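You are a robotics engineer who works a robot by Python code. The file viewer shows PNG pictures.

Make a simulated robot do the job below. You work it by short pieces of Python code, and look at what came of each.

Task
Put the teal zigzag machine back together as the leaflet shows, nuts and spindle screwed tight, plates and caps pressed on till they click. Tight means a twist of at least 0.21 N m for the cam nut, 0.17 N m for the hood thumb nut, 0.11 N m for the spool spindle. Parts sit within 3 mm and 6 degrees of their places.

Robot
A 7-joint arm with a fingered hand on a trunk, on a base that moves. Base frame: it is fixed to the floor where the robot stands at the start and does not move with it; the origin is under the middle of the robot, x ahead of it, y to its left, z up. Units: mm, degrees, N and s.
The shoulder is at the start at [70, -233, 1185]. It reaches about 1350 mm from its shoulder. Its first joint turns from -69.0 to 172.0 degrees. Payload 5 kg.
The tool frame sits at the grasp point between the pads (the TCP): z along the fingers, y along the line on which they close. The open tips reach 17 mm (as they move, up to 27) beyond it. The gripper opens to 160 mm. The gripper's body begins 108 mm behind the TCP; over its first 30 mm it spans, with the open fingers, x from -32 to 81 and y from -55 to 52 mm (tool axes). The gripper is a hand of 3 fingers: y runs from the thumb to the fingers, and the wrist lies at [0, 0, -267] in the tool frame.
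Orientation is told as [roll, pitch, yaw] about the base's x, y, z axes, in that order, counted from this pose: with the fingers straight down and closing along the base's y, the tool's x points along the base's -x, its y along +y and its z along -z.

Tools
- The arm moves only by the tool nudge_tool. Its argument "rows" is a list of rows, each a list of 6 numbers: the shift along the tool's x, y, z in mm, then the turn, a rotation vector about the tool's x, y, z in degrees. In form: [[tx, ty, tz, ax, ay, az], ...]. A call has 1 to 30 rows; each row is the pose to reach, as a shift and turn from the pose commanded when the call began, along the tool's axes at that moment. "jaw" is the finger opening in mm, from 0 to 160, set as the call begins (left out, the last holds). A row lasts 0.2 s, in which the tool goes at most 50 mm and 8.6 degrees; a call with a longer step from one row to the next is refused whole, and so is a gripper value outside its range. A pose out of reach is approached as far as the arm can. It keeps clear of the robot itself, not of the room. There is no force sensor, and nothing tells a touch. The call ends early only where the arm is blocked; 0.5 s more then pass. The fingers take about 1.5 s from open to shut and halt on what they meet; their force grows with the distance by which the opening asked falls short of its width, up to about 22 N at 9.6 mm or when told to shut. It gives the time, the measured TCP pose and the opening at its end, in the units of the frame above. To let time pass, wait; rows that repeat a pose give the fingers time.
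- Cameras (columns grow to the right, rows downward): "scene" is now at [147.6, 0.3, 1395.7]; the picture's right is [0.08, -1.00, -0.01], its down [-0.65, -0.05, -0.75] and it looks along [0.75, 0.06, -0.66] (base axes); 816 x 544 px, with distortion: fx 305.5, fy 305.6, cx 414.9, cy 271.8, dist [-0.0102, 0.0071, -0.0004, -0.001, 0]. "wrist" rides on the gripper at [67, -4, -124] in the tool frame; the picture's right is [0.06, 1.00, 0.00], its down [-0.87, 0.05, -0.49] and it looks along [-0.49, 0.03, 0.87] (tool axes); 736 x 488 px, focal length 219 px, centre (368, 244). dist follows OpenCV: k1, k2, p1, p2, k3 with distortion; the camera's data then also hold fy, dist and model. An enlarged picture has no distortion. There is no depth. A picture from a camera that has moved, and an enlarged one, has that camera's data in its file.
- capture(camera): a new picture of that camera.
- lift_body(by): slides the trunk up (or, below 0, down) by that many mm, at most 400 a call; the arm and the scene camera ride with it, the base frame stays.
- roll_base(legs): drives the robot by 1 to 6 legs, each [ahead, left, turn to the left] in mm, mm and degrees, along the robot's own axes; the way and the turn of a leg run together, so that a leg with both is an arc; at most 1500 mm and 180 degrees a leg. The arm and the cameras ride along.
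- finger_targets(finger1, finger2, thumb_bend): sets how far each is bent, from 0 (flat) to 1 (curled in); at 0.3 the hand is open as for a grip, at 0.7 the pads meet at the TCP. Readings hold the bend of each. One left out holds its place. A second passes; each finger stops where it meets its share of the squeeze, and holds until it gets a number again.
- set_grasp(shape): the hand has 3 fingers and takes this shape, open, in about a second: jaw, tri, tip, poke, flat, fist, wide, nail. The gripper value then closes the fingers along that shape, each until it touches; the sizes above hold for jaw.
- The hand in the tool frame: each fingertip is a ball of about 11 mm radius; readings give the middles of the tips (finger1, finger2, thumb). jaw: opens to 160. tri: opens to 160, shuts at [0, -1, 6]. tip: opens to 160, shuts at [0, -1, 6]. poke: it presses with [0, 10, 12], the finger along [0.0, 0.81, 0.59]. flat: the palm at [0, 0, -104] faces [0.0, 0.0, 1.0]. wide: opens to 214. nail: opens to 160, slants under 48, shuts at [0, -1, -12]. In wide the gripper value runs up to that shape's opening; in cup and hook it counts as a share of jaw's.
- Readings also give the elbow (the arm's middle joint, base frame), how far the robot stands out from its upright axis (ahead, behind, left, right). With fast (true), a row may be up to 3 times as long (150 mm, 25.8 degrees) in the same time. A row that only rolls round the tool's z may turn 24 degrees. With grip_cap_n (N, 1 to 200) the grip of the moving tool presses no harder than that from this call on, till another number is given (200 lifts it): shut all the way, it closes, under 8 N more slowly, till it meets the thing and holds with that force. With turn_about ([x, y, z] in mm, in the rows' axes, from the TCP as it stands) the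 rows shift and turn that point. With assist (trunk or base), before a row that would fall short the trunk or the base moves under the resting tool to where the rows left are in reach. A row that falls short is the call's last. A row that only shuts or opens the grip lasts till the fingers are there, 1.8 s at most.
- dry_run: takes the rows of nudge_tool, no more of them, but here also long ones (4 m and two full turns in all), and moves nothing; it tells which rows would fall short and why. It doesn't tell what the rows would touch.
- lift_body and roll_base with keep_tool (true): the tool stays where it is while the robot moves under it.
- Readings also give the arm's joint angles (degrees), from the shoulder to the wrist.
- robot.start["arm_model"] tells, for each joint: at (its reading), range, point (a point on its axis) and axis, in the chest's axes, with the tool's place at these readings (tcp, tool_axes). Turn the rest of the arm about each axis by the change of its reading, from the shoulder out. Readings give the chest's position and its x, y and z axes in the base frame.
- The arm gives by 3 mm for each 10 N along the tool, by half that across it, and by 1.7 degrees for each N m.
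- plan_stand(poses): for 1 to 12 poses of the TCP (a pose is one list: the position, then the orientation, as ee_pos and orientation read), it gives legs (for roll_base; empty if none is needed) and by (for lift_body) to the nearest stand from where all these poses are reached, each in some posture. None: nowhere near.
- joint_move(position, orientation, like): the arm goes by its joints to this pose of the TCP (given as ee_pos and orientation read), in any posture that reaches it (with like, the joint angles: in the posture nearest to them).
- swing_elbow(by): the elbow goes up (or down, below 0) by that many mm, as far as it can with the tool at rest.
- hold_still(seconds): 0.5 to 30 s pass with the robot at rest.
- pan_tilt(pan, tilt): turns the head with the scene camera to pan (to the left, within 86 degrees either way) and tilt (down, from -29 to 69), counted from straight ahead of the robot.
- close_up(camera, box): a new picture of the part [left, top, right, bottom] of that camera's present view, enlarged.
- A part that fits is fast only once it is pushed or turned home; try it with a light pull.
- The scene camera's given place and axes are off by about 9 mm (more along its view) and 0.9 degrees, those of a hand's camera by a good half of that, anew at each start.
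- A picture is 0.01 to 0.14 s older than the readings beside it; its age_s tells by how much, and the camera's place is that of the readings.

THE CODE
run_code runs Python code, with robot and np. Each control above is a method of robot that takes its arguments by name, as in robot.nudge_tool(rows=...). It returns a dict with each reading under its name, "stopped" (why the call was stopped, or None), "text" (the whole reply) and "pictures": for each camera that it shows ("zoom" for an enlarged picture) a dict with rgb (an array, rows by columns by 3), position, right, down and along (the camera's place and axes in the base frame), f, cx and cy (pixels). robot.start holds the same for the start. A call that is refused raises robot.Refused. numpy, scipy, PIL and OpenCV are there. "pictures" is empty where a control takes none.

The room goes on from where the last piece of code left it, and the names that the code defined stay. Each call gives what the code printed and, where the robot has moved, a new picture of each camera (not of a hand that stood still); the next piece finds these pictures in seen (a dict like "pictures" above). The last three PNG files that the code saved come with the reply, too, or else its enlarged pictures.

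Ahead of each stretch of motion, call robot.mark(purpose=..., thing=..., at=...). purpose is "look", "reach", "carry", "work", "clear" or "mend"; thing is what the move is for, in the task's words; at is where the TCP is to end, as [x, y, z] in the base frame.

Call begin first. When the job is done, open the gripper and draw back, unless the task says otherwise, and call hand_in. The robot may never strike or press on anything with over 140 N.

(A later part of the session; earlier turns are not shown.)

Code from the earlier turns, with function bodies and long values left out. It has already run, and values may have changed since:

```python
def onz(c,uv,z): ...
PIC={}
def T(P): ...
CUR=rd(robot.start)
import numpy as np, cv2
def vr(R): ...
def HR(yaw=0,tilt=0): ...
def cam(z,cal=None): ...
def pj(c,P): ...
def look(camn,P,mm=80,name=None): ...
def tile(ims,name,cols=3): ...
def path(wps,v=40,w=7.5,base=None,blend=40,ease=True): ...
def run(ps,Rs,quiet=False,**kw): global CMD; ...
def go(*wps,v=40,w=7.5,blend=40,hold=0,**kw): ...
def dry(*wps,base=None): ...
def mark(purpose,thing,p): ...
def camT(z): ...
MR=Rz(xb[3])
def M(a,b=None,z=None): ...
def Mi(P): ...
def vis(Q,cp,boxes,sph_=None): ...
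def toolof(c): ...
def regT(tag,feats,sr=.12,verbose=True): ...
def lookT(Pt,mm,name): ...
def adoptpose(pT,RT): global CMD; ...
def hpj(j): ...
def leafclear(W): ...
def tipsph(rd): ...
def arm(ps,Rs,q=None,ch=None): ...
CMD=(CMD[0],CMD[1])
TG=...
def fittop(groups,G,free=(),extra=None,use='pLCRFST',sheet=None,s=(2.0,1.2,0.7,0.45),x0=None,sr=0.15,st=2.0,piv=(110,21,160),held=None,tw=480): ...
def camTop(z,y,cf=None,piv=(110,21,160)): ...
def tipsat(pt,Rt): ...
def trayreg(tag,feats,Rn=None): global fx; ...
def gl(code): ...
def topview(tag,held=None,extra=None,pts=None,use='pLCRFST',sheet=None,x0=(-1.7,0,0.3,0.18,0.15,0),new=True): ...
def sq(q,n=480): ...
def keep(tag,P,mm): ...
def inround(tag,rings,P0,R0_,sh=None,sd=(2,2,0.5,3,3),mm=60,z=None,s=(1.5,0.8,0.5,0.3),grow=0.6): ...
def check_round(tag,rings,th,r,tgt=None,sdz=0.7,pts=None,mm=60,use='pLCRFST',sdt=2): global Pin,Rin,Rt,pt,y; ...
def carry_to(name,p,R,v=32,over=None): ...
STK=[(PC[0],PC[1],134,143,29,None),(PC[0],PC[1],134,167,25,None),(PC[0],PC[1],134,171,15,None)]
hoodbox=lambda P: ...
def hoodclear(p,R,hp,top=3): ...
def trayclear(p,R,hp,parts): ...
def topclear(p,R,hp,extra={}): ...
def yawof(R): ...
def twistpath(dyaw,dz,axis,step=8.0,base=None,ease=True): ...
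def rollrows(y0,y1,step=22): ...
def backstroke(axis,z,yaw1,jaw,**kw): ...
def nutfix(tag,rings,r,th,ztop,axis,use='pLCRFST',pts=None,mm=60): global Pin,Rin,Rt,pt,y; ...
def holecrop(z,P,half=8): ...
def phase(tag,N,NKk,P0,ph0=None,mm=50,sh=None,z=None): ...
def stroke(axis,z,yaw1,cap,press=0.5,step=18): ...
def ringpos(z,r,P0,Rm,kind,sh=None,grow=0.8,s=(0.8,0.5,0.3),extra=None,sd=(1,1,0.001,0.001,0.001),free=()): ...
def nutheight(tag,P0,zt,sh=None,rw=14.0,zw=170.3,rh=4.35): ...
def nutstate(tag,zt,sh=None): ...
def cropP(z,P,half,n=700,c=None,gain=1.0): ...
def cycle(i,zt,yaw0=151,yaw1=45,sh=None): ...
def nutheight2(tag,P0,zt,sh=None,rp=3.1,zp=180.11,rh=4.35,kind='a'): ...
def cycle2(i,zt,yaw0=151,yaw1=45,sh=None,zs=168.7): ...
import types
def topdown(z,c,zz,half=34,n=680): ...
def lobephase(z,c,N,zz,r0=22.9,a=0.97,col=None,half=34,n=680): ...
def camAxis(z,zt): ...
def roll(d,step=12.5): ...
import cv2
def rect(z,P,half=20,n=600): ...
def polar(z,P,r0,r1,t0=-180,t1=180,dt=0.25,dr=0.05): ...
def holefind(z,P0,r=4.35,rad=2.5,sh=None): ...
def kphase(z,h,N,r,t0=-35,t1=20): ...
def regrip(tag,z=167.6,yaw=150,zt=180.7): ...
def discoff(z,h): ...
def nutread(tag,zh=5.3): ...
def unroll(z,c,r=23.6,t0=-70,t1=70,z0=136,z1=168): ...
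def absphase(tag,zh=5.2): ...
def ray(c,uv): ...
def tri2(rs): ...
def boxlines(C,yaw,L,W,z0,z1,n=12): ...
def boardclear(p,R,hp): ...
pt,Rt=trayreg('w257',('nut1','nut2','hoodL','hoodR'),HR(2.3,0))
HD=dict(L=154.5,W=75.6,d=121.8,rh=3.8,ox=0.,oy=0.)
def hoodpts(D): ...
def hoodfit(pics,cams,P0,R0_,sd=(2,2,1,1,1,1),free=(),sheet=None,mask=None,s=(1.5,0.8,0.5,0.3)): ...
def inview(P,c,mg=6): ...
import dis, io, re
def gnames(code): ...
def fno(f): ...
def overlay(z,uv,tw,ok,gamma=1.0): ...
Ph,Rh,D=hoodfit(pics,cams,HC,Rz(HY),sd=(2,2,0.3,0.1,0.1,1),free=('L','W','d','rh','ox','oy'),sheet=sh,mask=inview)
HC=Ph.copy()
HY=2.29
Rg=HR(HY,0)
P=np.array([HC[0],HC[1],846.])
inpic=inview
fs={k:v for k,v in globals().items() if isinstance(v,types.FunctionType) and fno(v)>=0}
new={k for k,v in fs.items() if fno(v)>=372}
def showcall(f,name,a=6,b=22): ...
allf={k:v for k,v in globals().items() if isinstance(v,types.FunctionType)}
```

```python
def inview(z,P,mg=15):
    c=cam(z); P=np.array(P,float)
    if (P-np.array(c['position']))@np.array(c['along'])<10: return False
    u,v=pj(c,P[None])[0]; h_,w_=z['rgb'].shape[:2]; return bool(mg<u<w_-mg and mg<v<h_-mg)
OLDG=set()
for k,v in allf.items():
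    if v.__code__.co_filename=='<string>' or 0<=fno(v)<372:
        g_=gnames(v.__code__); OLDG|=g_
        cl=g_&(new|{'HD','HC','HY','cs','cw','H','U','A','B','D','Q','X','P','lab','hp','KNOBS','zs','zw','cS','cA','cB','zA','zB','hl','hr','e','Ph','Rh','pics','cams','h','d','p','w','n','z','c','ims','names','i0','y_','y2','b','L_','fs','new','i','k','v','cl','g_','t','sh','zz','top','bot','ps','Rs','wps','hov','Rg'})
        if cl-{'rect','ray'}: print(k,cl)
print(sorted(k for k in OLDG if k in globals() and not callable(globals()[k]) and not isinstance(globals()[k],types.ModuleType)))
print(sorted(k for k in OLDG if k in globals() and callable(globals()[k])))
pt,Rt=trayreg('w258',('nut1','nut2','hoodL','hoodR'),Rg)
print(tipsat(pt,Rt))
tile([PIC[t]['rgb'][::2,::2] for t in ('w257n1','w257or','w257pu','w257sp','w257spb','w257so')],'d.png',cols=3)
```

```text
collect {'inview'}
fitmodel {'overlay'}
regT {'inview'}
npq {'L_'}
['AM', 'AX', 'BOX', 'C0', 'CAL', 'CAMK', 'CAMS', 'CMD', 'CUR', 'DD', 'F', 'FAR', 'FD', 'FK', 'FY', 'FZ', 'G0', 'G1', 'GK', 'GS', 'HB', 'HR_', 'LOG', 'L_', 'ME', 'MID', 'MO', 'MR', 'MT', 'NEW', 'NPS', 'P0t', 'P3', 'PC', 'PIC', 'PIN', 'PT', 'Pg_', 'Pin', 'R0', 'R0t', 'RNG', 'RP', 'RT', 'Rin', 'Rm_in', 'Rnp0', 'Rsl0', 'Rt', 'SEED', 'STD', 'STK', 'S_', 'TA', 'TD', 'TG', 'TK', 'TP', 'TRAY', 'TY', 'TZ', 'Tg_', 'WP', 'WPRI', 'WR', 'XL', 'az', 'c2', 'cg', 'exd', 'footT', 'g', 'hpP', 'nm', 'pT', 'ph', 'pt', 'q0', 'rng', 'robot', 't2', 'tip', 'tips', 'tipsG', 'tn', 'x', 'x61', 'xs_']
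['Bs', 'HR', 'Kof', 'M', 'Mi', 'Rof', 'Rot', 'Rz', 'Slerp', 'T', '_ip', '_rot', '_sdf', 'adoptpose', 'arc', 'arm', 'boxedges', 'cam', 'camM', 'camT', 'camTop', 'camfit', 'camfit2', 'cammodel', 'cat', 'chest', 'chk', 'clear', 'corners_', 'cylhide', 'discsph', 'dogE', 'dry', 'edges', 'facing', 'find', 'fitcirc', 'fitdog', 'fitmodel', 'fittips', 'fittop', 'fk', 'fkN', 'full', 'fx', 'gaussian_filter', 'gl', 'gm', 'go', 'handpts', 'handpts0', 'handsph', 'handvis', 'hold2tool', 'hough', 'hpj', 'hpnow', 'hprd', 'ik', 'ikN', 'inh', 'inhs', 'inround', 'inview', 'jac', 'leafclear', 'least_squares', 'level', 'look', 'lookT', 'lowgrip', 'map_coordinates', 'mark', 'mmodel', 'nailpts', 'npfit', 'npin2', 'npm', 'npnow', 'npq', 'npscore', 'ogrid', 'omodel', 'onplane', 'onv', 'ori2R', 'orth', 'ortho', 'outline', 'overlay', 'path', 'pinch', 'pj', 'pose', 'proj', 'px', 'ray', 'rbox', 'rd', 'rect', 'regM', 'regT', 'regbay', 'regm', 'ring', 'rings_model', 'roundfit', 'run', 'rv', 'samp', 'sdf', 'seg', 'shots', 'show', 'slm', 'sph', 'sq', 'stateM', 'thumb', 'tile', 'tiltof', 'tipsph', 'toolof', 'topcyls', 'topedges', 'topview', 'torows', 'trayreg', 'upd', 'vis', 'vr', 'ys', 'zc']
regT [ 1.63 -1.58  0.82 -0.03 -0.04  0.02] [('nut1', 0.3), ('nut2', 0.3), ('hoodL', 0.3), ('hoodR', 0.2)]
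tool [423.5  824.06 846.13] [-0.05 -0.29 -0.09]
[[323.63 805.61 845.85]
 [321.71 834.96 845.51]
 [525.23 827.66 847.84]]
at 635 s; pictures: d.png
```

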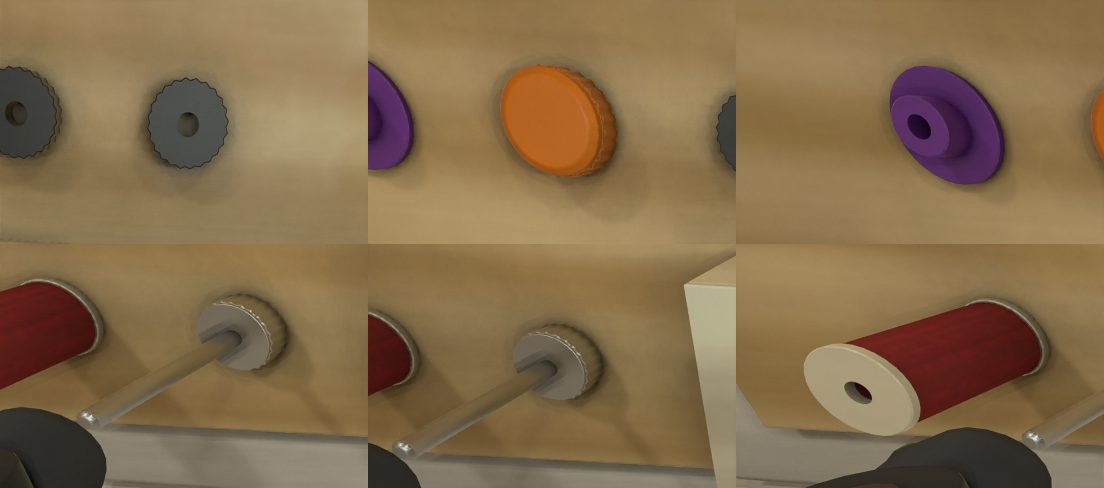

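```python
for tag,P_,mm in (('w258n1',(418.4,747,776),50),('w258n2',(470.3,749.1,776),50),('w258or',(531,752,776),55),('w258pu',(596.3,754.5,777),55),('w258sp',(572,836,805),110),('w258spb',(572,836,776),55),('w258so',(642.7,838,800),90)):
    keep(tag,P_,mm)
for j in (120,155):
    hp=hpj(j); P_=np.asarray(hp[0]); lab=np.asarray(hp[1])
    for l in ('thtip','thd','thm','f1tip','f1d','f1m'): print(j,l,P_[lab==l][:,1:].round(1).tolist())
z=look('scene',np.array([423,824,860.]),300,'s258'); tile([np.clip(z['rgb']*1.4,0,255).astype(np.uint8)],'a.png',cols=1)
```

```text
120 thtip [[-72.0, 4.6, 12.0]]
120 thd [[-71.5, -0.4, 12.0], [-71.0, -4.4, 12.3], [-70.6, -8.4, 12.6], [-70.1, -12.5, 12.9], [-69.7, -16.5, 13.2], [-69.3, -20.5, 13.5]]
120 thm [[-69.3, -20.5, 13.5], [-67.7, -28.7, 14.2], [-66.2, -36.8, 14.9], [-64.7, -45.0, 15.6], [-63.2, -53.2, 16.3], [-61.7, -61.3, 17.0]]
120 f1tip [[71.0, 6.3, 11.0]]
120 f1d [[70.8, 1.0, 11.0], [70.7, -3.2, 11.3], [70.5, -7.5, 11.6], [70.4, -11.7, 11.9], [70.2, -16.0, 12.2], [70.1, -20.2, 12.5]]
120 f1m [[70.1, -20.2, 12.5], [68.9, -27.4, 12.8], [67.8, -34.6, 13.1], [66.7, -41.8, 13.4], [65.5, -49.0, 13.7], [64.4, -56.2, 14.0]]
155 thtip [[-89.5, 4.9, 12.0]]
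155 thd [[-87.8, -0.4, 12.0], [-86.5, -4.6, 12.3], [-85.2, -8.8, 12.6], [-83.9, -13.0, 12.9], [-82.6, -17.3, 13.2], [-81.2, -21.5, 13.5]]
155 thm [[-81.2, -21.5, 13.5], [-77.7, -29.7, 14.2], [-74.1, -37.9, 14.9], [-70.6, -46.2, 15.6], [-67.0, -54.4, 16.3], [-63.5, -62.6, 17.0]]
155 f1tip [[88.5, 6.5, 11.0]]
155 f1d [[86.8, 0.7, 11.0], [85.5, -4.0, 11.3], [84.2, -8.6, 11.6], [82.9, -13.3, 11.9], [81.5, -17.9, 12.2], [80.2, -22.5, 12.5]]
155 f1m [[80.2, -22.5, 12.5], [77.5, -29.7, 12.8], [74.7, -36.8, 13.1], [72.0, -44.0, 13.4], [69.3, -51.1, 13.7], [66.6, -58.3, 14.0]]
at 635 s; pictures: a.png
```

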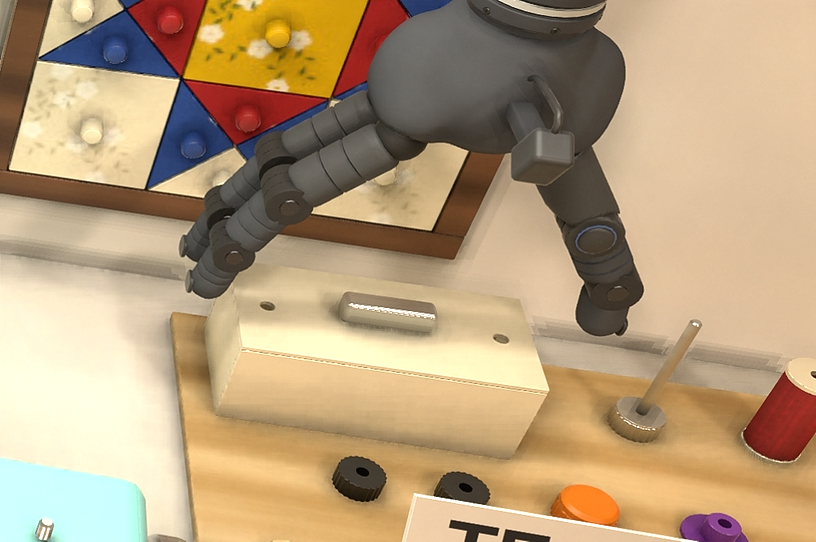

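```python
adoptpose(pt,CMD[1]); P=np.array([HC[0],HC[1],815.5])
go((P,Rg),jaw=172)
run([P],[Rg],jaw=0,grip_cap_n=12)
def hoodin(tag,P0,R0_,sd=(2,2,2,2,2,2),sh=None,s=(2.5,1.5,0.8,0.5,0.3)):
    pics=[lookT(list(P0+R0_@np.array([sx*45,0,0])),150,tag+n_) for sx,n_ in ((-1,'L'),(1,'R'))]
    cams=[camT(z) for z in pics]; S=tipsph(pics[0]['rd']).copy(); S[:,3]+=1.5
    for c,z in zip(cams,pics): c['rgb']=z['rgb']
    P,R,_=hoodfit(pics,cams,P0,R0_,sd=sd,sheet=sh,mask=lambda P,c:inpic(P,c)&vis(P,c['position'],{},S),s=s)
    print('hood in hand',P,'rot',vr(R@HIN0.T)); return P,R
HIN0=HR(0,0).T
sh=[]; Pin,Rin=hoodin('w259',Rg.T@(HC-P),HIN0,sh=sh); tile(sh,'a.png',cols=2)
```

```text
t 635.4 stop None T [421.48 823.09 817.6 ] ori [-0.1, -0.1, 33.8] w 163.1 tips [[15.2, 92.3, 4.4], [-15.4, 91.5, 4.2], [-0.4, -91.4, 3.6]] q [95.3, 37.3, -116.7, 63.2, -70.5, 13.6, 35.0] elb [ 582.29  439.8  1312.6 ]
  err [-1.63 -0.88  2.1 ] [ 0.1  -0.1  -0.09]
t 636.6 stop None T [421.83 823.46 817.7 ] ori [-0.1, -0.1, 33.8] w 156.2 tips [[15.7, 88.2, 6.5], [-14.8, 88.1, 7.6], [-0.1, -88.4, 6.2]] q [95.3, 37.3, -116.7, 63.2, -70.5, 13.5, 35.0] elb [ 582.29  439.8  1312.6 ]
  err [-1.28 -0.5   2.2 ] [ 0.1  -0.1  -0.09]
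hood in hand [-0.25  0.6  -4.2 ] rot [-0.23 -0.22 -0.11]
at 637 s; pictures: scene, wrist, a.png
```

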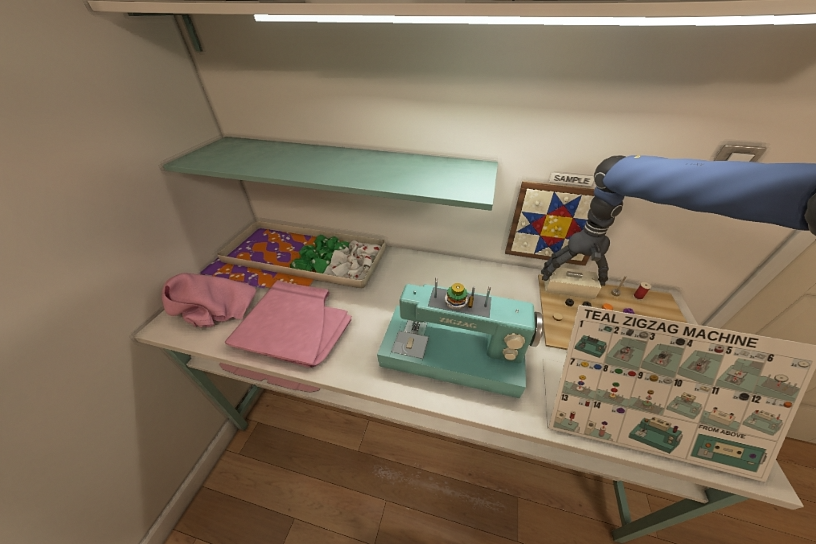

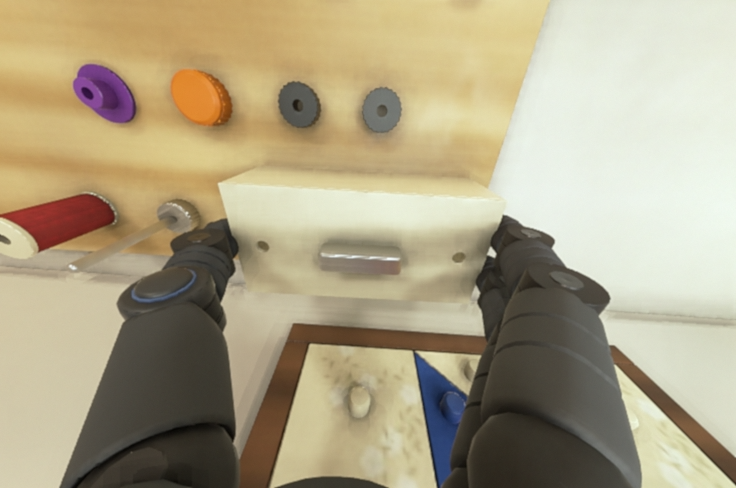

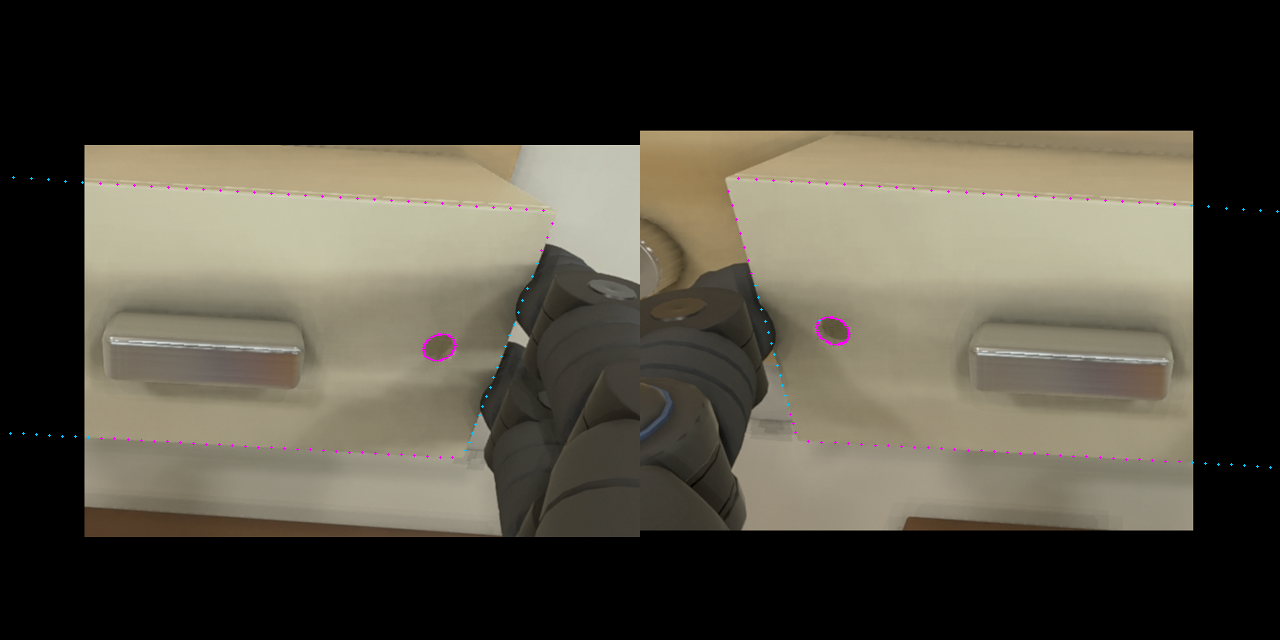

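```python
mark('carry','hood',M(np.array([110.66,21.1,183.3])))
p0,R0_=CMD
run([p0+[0,0,4],p0+[0,0,14],p0+[0,-3,26],p0+[0,-6,34]],[R0_]*4)
sh=[]; Pin,Rin=hoodin('w260',Pin,Rin,sh=sh); tile(sh,'a.png',cols=2)
```

```text
t 637.9 stop None T [420.51 819.23 852.  ] ori [-0.2, -0.2, 33.9] w 157.0 tips [[15.6, 87.1, 8.2], [-15.3, 88.2, 7.6], [-0.4, -88.6, 5.6]] q [97.5, 38.4, -115.7, 65.6, -72.8, 13.3, 35.6] elb [ 595.63  434.76 1327.2 ]
  err [-2.6   1.26  2.5 ] [ 0.21 -0.19  0.01]
hood in hand [-0.27  0.22 -2.81] rot [ 0.07  0.49 -0.06]
at 638 s; pictures: scene, wrist, a.png
```

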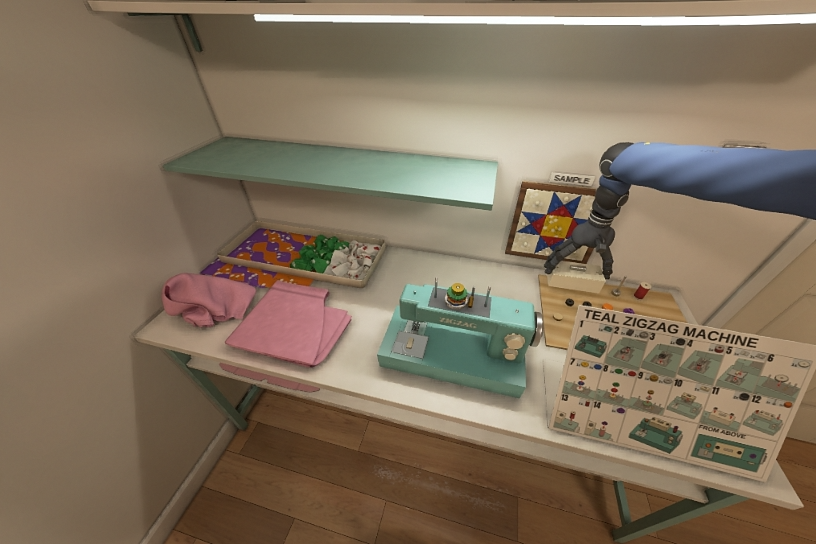

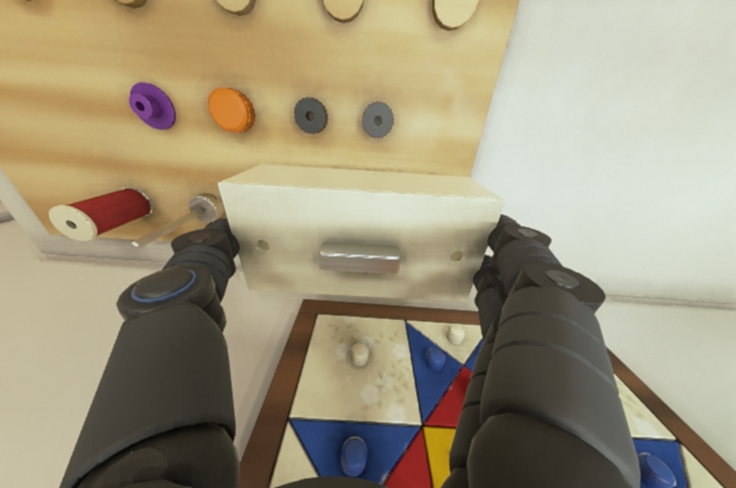

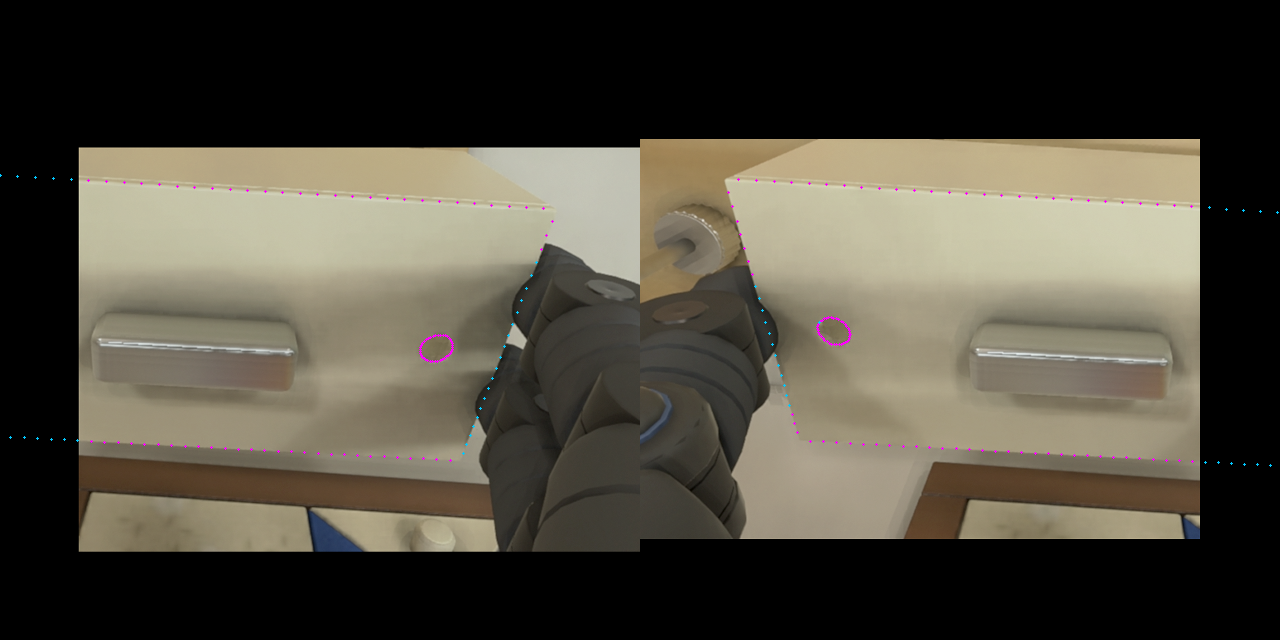

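```python
p0,R0_=CMD; Rm_=HR(1.0,0)
go((np.array([400,770,900.]),R0_),(np.array([340,690,985.]),Rm_),blend=30)
sh=[]; Pin,Rin=hoodin('w261',Pin,Rin,sh=sh); tile(sh,'a.png',cols=2)
```

```text
t 639.8 stop None T [337.64 689.87 984.1 ] ori [-0.2, -0.3, 33.0] w 157.1 tips [[15.6, 87.1, 8.2], [-14.6, 87.3, 6.9], [-0.4, -88.6, 5.6]] q [114.4, 42.1, -122.0, 94.3, -73.6, 15.9, 58.2] elb [ 632.74  387.27 1450.8 ]
  err [-2.36 -0.13 -0.9 ] [ 0.3  -0.19  0.4 ]
hood in hand [-0.34  0.17 -2.72] rot [-0.05  0.52 -0.1 ]
at 640 s; pictures: scene, wrist, a.png
```

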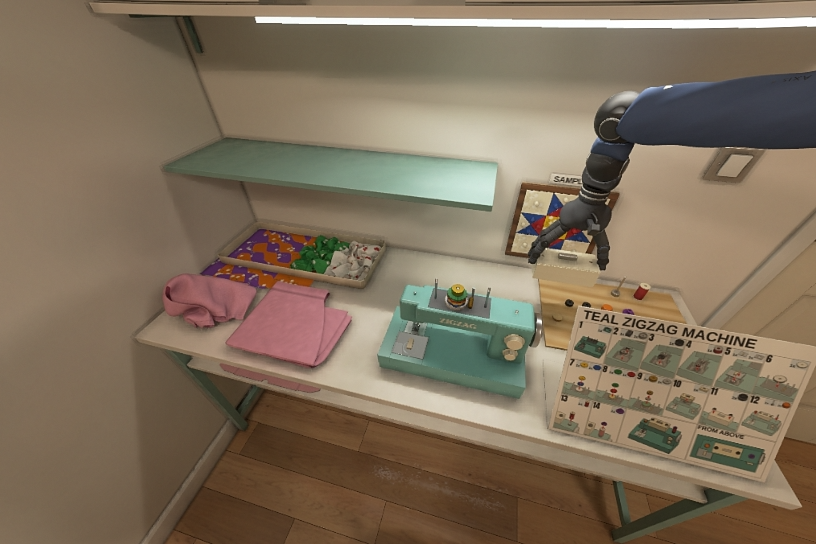

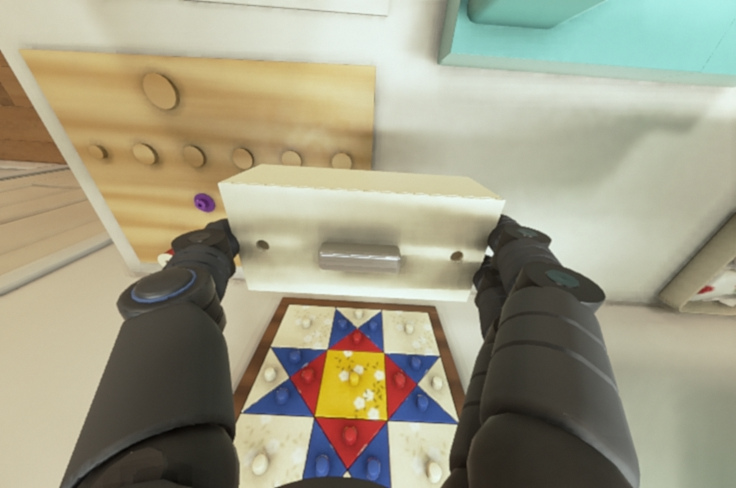

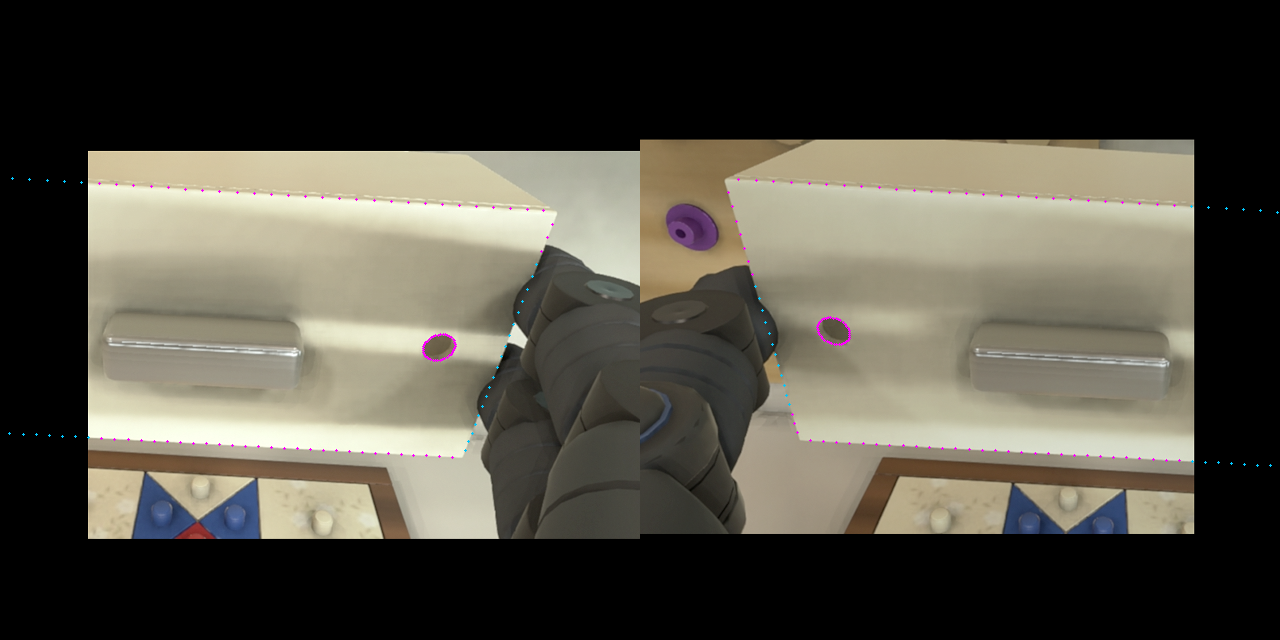

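```python
HT=np.array([(TG['La']+TG['Ra'])/2,(TG['Lb']+TG['Rb'])/2,187.7])
def hoodpose(ztop):
    R=MR@Rin.T; return M(np.array([HT[0],HT[1],ztop]))-R@Pin,R
p1,R1=hoodpose(199+14+53.4); p0,R0_=CMD
wps=[(np.array([285,605,1072.]),R0_),(np.array([175,520,1095.]),R1),(p1,R1)]
ps,Rs=path(wps,v=36,blend=30); A_=arm(ps,Rs); print(min(leafclear(a[3]) for a in A_),np.round(A_[-1][0]),len(ps)); d_=dry(*wps); print(d_['text'][:40])
assert 'every row is in reach' in d_['text']
go(*wps,v=36,blend=30)
sh=[]; Pin,Rin=hoodin('w262',Pin,Rin,sh=sh)
def hoodsph(Pin,Rin):
    S=[]
    for a in np.linspace(-73.5,73.5,30):
        for d in np.linspace(-4,-49.5,10): S.append([a,-33.5,d,5])
        for b in np.linspace(-33.5,33.5,14): S.append([a,b,-4,5])
    S=np.array(S); S[:,:3]=Pin+S[:,:3]@Rin.T; return S
z=look('wrist',M(np.array([110,-10,134.])),260,'w262v'); tile([z['rgb']],'a.png',cols=1)
```

```text
315.71237271949127 [ 119.   28. -108.  115.  -76.   21.   95.] 12
every row is in reach
fingertips at the last pose, as now bent (base frame): [[394.0, 248.0, 1075.0], [419.0, 264.0, 1075.0], [501.0, 108.0, 1077.0]]
every row is in reach
fingertips at the 
t 642.6 stop None T [  83.02  481.14 1080.5 ] ori [-0.1, -0.6, 32.8] w 157.1 tips [[15.6, 87.1, 8.2], [-14.6, 87.3, 6.9], [0.0, -87.9, 6.1]] q [123.4, 25.8, -113.8, 116.5, -69.6, 22.1, 97.2] elb [ 491.84  400.23 1563.3 ]
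  err [-0.26 -2.35 -4.53] [ 0.09 -0.05  0.31]
hood in hand [-0.64  0.18 -2.26] rot [-0.09  0.89 -0.07]
at 643 s; pictures: scene, wrist, a.png
```

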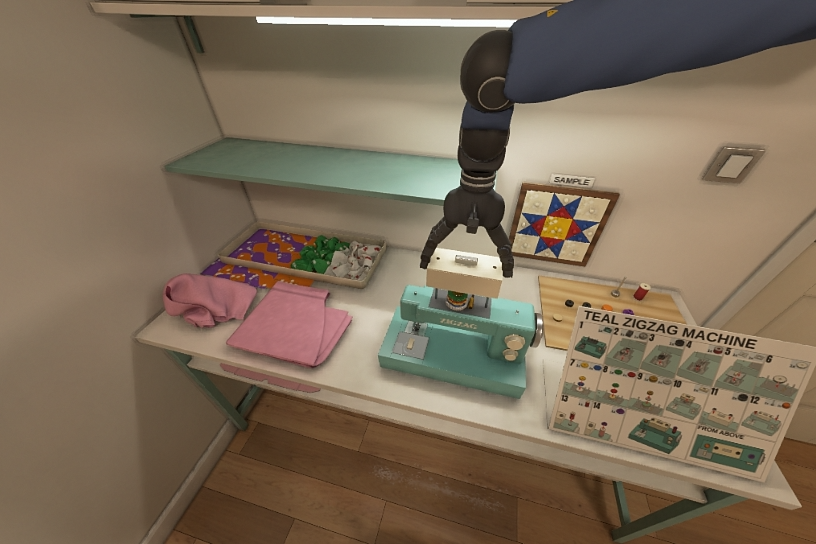

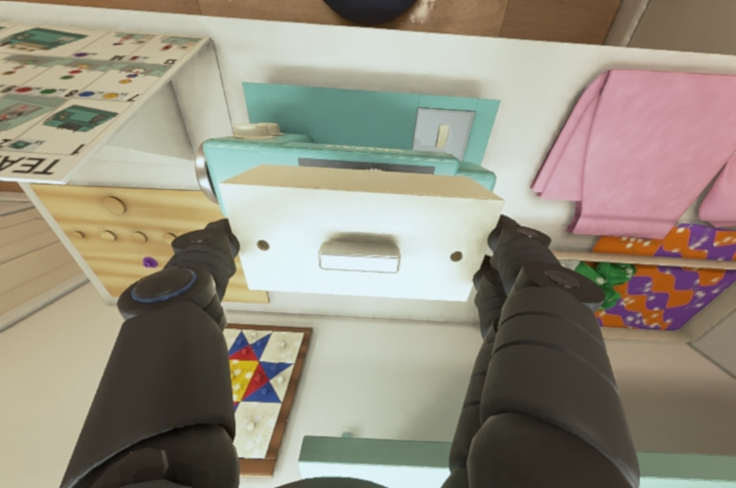

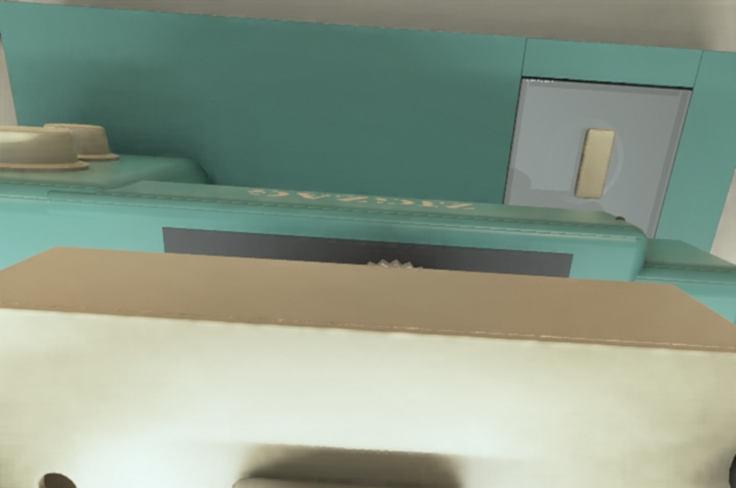

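```python
HD['H']=53.4
_hp0=hoodpts
def hoodpts(D):
    P,Tn=_hp0(D); L,W=D['L']/2,D['W']/2; a=np.linspace(-L+3,L-3,40); zz=np.linspace(-8,-D['H']+3,14)
    P=[P,np.c_[a,0*a-W,0*a-D['H']]]; Tn=[Tn,np.tile([1.,0,0],(40,1))]
    for sx in (-1,1): P.append(np.c_[0*zz+sx*L,0*zz-W,zz]); Tn.append(np.tile([0,0,1.],(14,1)))
    return np.vstack(P),np.vstack(Tn)
# calibrate the height on the tray views, where the hood stood level
pics=[PIC['w259L'],PIC['w259R']]; cams=[dict(camT(z),rgb=z['rgb']) for z in pics]; S_t=tipsph(pics[0]['rd']).copy(); S_t[:,3]+=1.5
r_=hoodfit(pics,cams,np.array([-0.25,0.6,-4.2]),HIN0,sd=(1,1,1,1,1,1),free=('H',),mask=lambda P,c:inpic(P,c)&vis(P,c['position'],{},S_t)); print(r_[0],vr(r_[1]@HIN0.T),r_[2])
sh=[]; Pin,Rin=hoodin('w262',Pin,Rin,sh=sh,s=(1,0.6,0.4))
HPT=(((45,-10,134),70),((176,-10,134),70),((110,-12,134),120))
sh2=[]; pt,Rt,y=topview('w262t',held=hoodsph(Pin,Rin),extra=STK,pts=HPT,use='p',sheet=sh2,x0=(0,0,0,0.1,0.1,0))
def hoodstate():
    R=MR.T@Rt@Rin; C=Mi(pt+Rt@Pin); print('hood top centre - target',C-HT,'rot',vr(R),'holes',[(C+R@np.array([s*60.9,0,0])-[TG[k+'a'],TG[k+'b'],199.1]).round(2).tolist() for s,k in ((-1,'L'),(1,'R'))])
hoodstate(); tile([sq(q) for q in sh+sh2[:2]],'a.png',cols=4)
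```

```text
[-0.23  0.61 -4.24] [-0.24 -0.18 -0.12] {'H': np.float64(52.01)}
hood in hand [-0.56  0.16 -2.4 ] rot [-0.16  1.07 -0.1 ]
reg [-0.83  1.5   0.39  0.09  0.07  0.19] tool [110.1   18.24 258.89]
hood top centre - target [-0.73 -2.33 73.59] rot [-0.46 -0.04  0.17] holes [[-0.79, -2.52, 62.15], [-0.68, -2.14, 62.23]]
at 643 s; pictures: a.png
```

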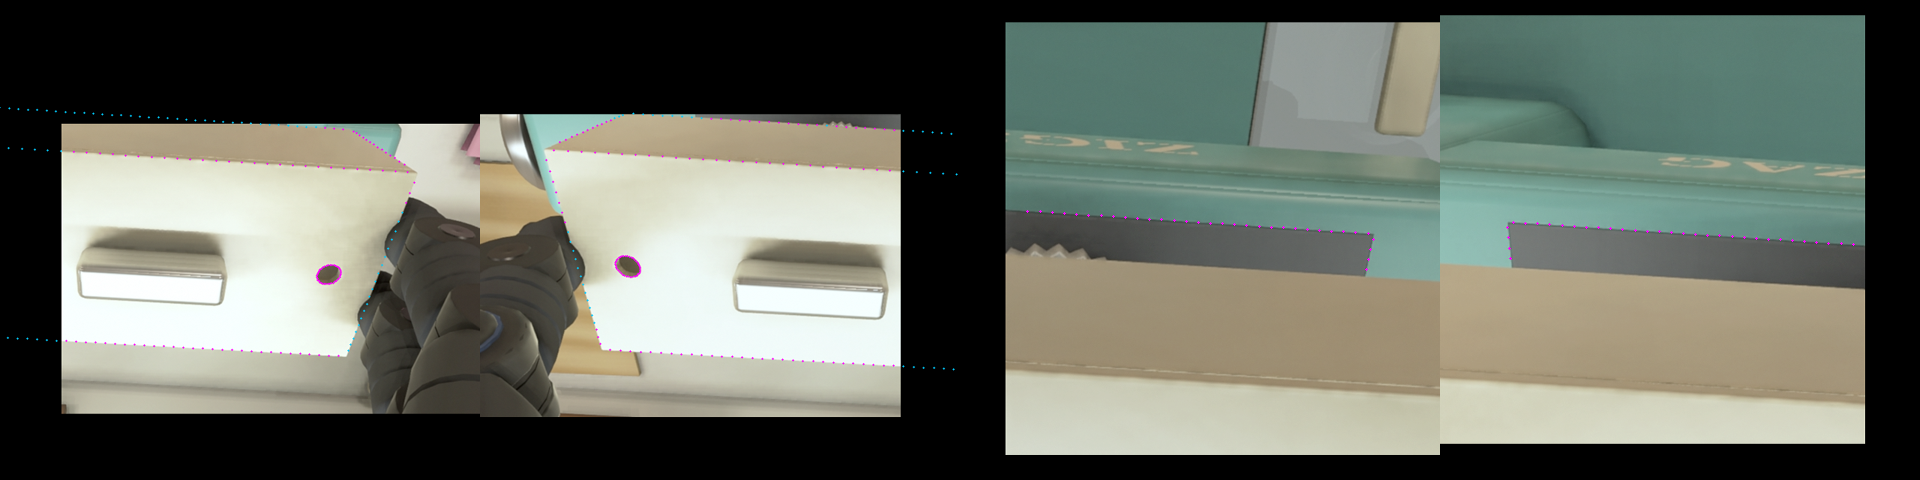

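```python
HD['H']=52.0; HT[2]=186.3
adoptpose(pt,Rt); p1,R1=hoodpose(204.0)
go((p1+[0,0,45],R1),(p1,R1),v=14,blend=5)
sh=[]; Pin,Rin=hoodin('w263',Pin,Rin,sh=sh,s=(1,0.6,0.4))
def holeviews(tag):
    ims=[]
    for sx in (-1,1):
        Ph_=Pin+Rin@np.array([sx*60.9,0,0]); z=lookT(list(Ph_),22,tag+('l' if sx<0 else 'r')); c=camT(z)
        n=500; g_=(np.arange(n)-n/2+0.5)*14/n; A_,B_=np.meshgrid(g_,g_)
        uv=pj(c,Ph_+np.c_[A_.ravel(),-B_.ravel(),0*A_.ravel()]@Rin.T).reshape(n,n,2).astype(np.float32)
        im=cv2.remap(z['rgb'],uv[...,0],uv[...,1],cv2.INTER_CUBIC); im=(255*(im/255.)**0.7).astype(np.uint8); ims.append(im)
        C_=Rin.T@(np.array(c['position'])-Ph_); print('shift per mm of depth',C_[:2]/C_[2])
    return ims
ims=holeviews('w263h'); z=look('scene',M(np.array([110,-15,150.])),150,'s263')
tile(ims,'a.png',cols=2); tile([z['rgb']],'d.png',cols=1)
```

```text
t 644.0 stop None T [  82.99  484.33 1024.7 ] ori [0.0, -1.2, 32.5] w 157.1 tips [[15.6, 87.1, 8.2], [-14.6, 87.3, 6.9], [0.0, -87.9, 6.1]] q [119.4, 25.5, -115.7, 117.0, -67.4, 16.7, 98.3] elb [ 481.92  420.18 1529.9 ]
  err [-0.29  1.04  1.75] [0.13 0.16 0.01]
hood in hand [-0.56  0.14 -2.28] rot [-0.22  1.14 -0.13]
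shift per mm of depth [ 0.5  -0.64]
shift per mm of depth [-0.55 -0.64]
at 644 s; pictures: scene, wrist, a.png, d.png
```

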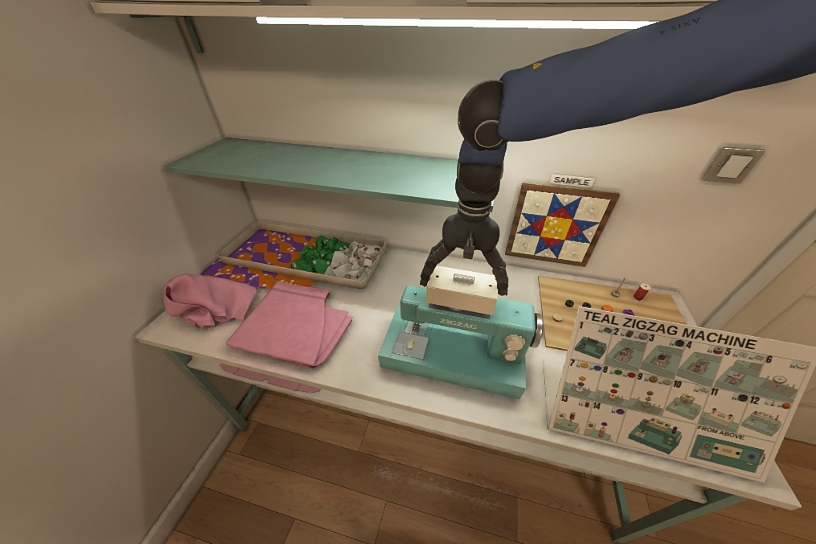

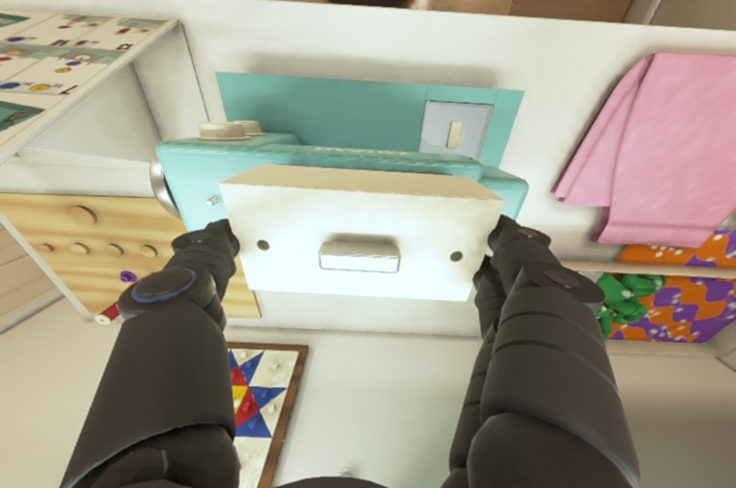

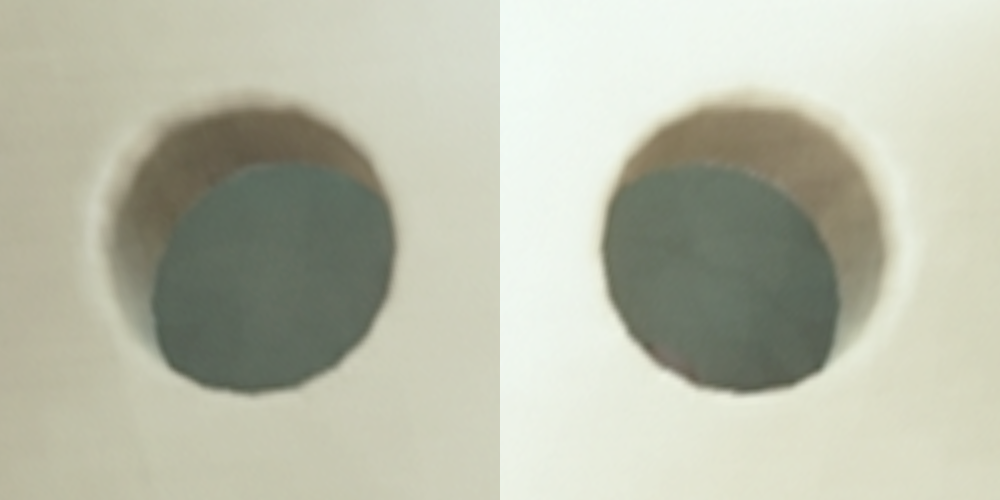

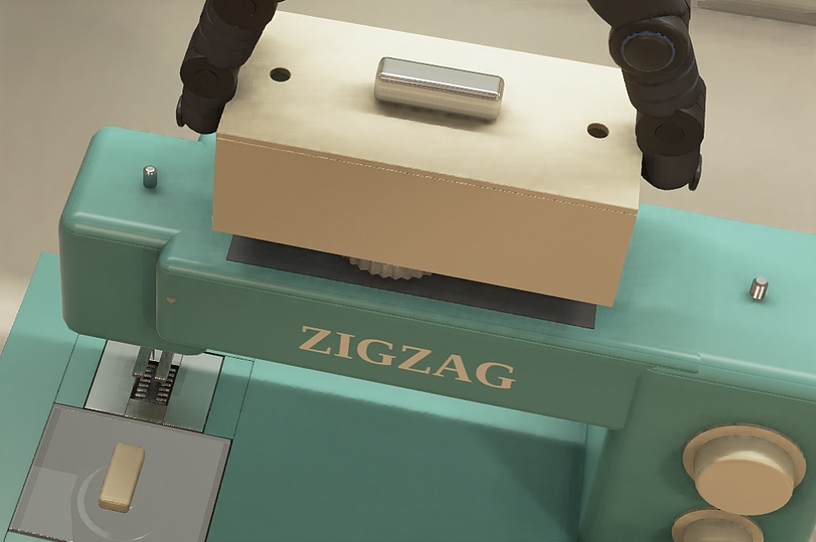

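```python
def hoodwhere(tag,sheet=None):
    global pt,Rt,y
    hs=hoodsph(Pin,Rin)
    pt,Rt,y=topview(tag+'t',held=hs,extra=None,pts=(((244.4,21,138),30),),use='T',sheet=sheet,x0=(-0.8,1.0,0.4,0.09,0.07,0.1)) if False else (None,None,None)
    nm=tag+'T'; look('wrist',M(np.array([244.4,21,138.])),32,nm)
    g_,Y=fittop([([nm],None)],TG,use='T',held={0:hs},s=(2,1.2,0.7,0.4),sr=0.02,st=2,x0=np.array([-0.8,0.5,0.4,0,0,0]),piv=(244.4,21,138),sheet=sheet)
    cT=camTop(PIC[nm],Y[0],piv=(244.4,21,138)); pt,Rt=toolof(cT); C1=pt+Rt@Pin; d1=M(np.array([244.4,21,138.]))-cT['position']; d1/=np.linalg.norm(d1)
    ns=[]
    for i,P_ in enumerate(((30,0,150),(200,0,150))): ns.append(f'{tag}s{i}'); look('scene',M(np.array(P_,float)),130,ns[-1])
    g_,Y=fittop([(ns,None)],TG,use='pST',held={0:hs},s=(4,2.5,1.5,0.8,0.5),sr=0.15,st=4,sheet=sheet)
    cs_=[dict(camTop(PIC[n_],Y[0]),rgb=PIC[n_]['rgb']) for n_ in ns]; S_t=tipsph(CUR).copy(); S_t[:,3]+=3; S_t[:,:3]=pt+S_t[:,:3]@Rt.T
    C2,R2,_=hoodfit([PIC[n_] for n_ in ns],cs_,C1,Rt@Rin,sd=(2,2,2,0.15,0.3,0.3),sheet=sheet,mask=lambda P,c:inpic(P,c)&vis(P,c['position'],{},S_t),s=(2.5,1.5,0.8,0.5))
    d2=C2-cs_[0]['position']; d2/=np.linalg.norm(d2); C,res=tri2([(C1,d1),(C2,d2)])
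    print('wrist',Mi(C1)-HT,'scene',Mi(C2)-HT,'both',Mi(C)-HT,res,'rot wrist',vr(MR.T@Rt@Rin),'scene',vr(MR.T@R2))
    return C
sh=[]; Ch=hoodwhere('w263',sh); tile([sq(q) for q in sh],'a.png',cols=3)
```

```text
wrist [ 3.79  3.39 13.47] scene [ 4.46 10.03  8.02] both [ 4.39  3.84 13.24] [np.float64(0.4), np.float64(0.4)] rot wrist [-0.12  0.24 -0.33] scene [-0.05 -0.06 -0.62]
at 644 s; pictures: a.png
```

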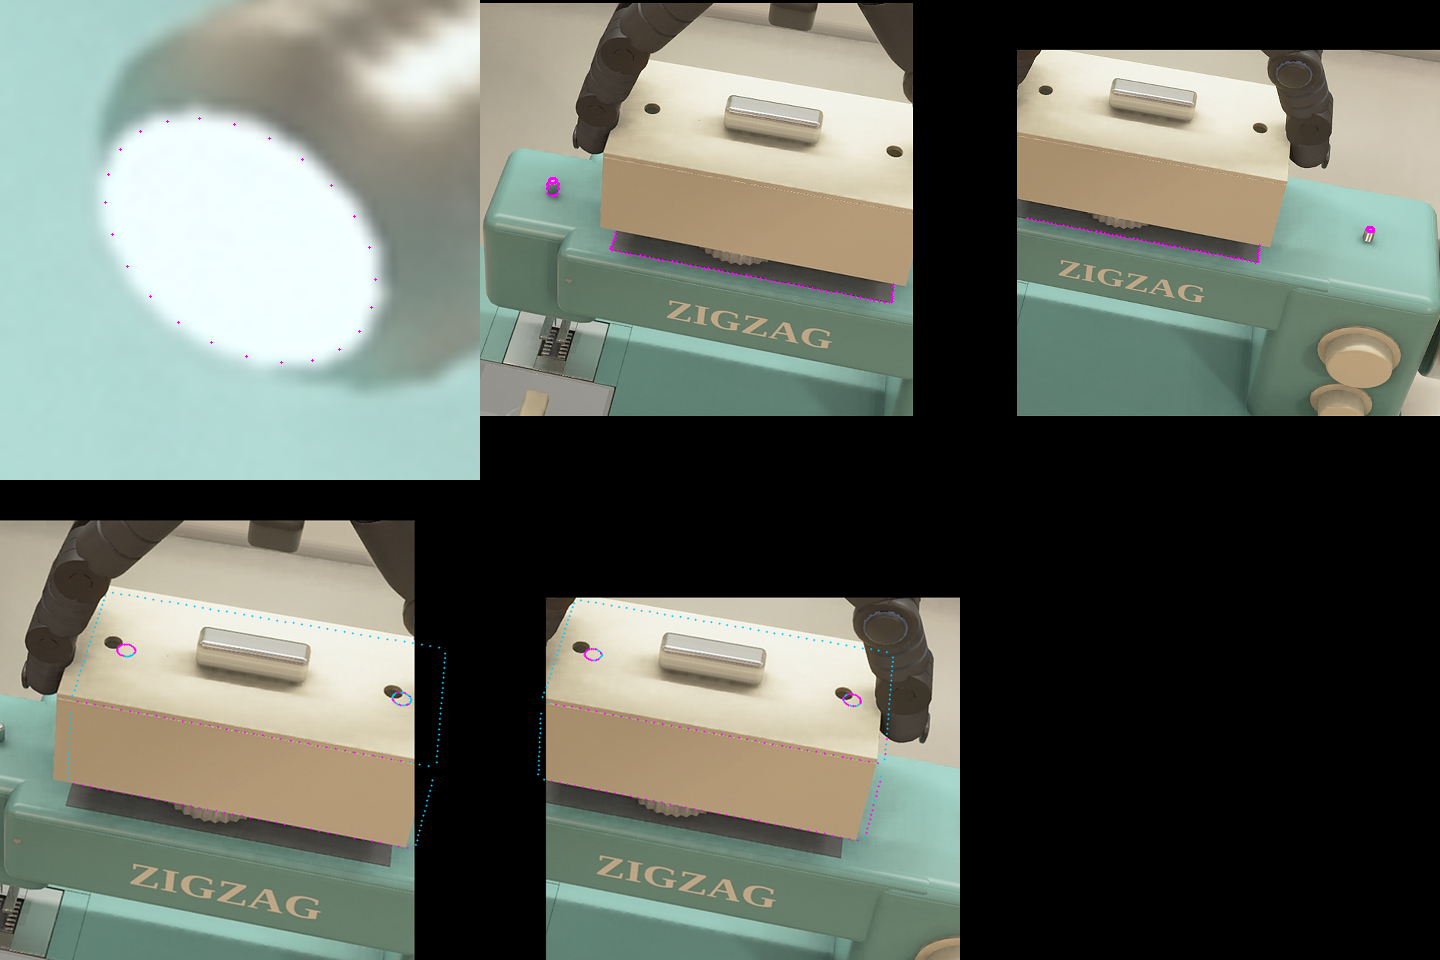

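```python
def hoodwhere(tag,sheet=None):
    global pt,Rt,y
    hs=hoodsph(Pin,Rin)
    nm=tag+'T'; look('wrist',M(np.array([244.4,21,138.])),32,nm)
    g_,Y=fittop([([nm],None)],TG,use='T',held={0:hs},s=(2,1.2,0.7,0.4),sr=0.02,st=2,x0=np.array([-0.8,0.5,0.4,0,0,0]),piv=(244.4,21,138))
    cT=camTop(PIC[nm],Y[0],piv=(244.4,21,138)); pt,Rt=toolof(cT); d1=M(np.array([244.4,21,142.07]))-cT['position']; d1/=np.linalg.norm(d1)
    pt=pt+d1*(T(CUR['ee_pos'])[2]-0.3-pt[2])/d1[2]; C1=pt+Rt@Pin
    ns=[]
    for i,P_ in enumerate(((30,0,150),(200,0,150))): ns.append(f'{tag}s{i}'); look('scene',M(np.array(P_,float)),130,ns[-1])
    g_,Y=fittop([(ns,None)],TG,use='pST',held={0:hs},s=(4,2.5,1.5,0.8,0.5),sr=0.15,st=4)
    cs_=[dict(camTop(PIC[n_],Y[0]),rgb=PIC[n_]['rgb']) for n_ in ns]; S_t=tipsph(CUR).copy(); S_t[:,3]+=3; S_t[:,:3]=pt+S_t[:,:3]@Rt.T
    C2,R2,_=hoodfit([PIC[n_] for n_ in ns],cs_,C1,Rt@Rin,sd=(2,2,0.5,0.15,0.3,0.3),sheet=sheet,mask=lambda P,c:inpic(P,c)&vis(P,c['position'],{},S_t),s=(2.5,1.5,0.8,0.5))
    d2=C2-cs_[0]['position']; d2/=np.linalg.norm(d2); C,res=tri2([(C1,d1),(C2,d2)])
    print('wrist',Mi(C1)-HT,'scene',Mi(C2)-HT,'both',Mi(C)-HT,res,'rot wrist',vr(MR.T@Rt@Rin),'scene',vr(MR.T@R2))
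    return C
sh=[]; Ch=hoodwhere('w263',sh); tile(sh,'a.png',cols=2)
```

```text
wrist [-0.47  1.16 19.04] scene [-0.29  1.44 19.18] both [-0.38  1.26 19.14] [np.float64(0.2), np.float64(0.2)] rot wrist [-0.12  0.24 -0.33] scene [-0.06  0.21 -0.4 ]
at 644 s; pictures: a.png
```

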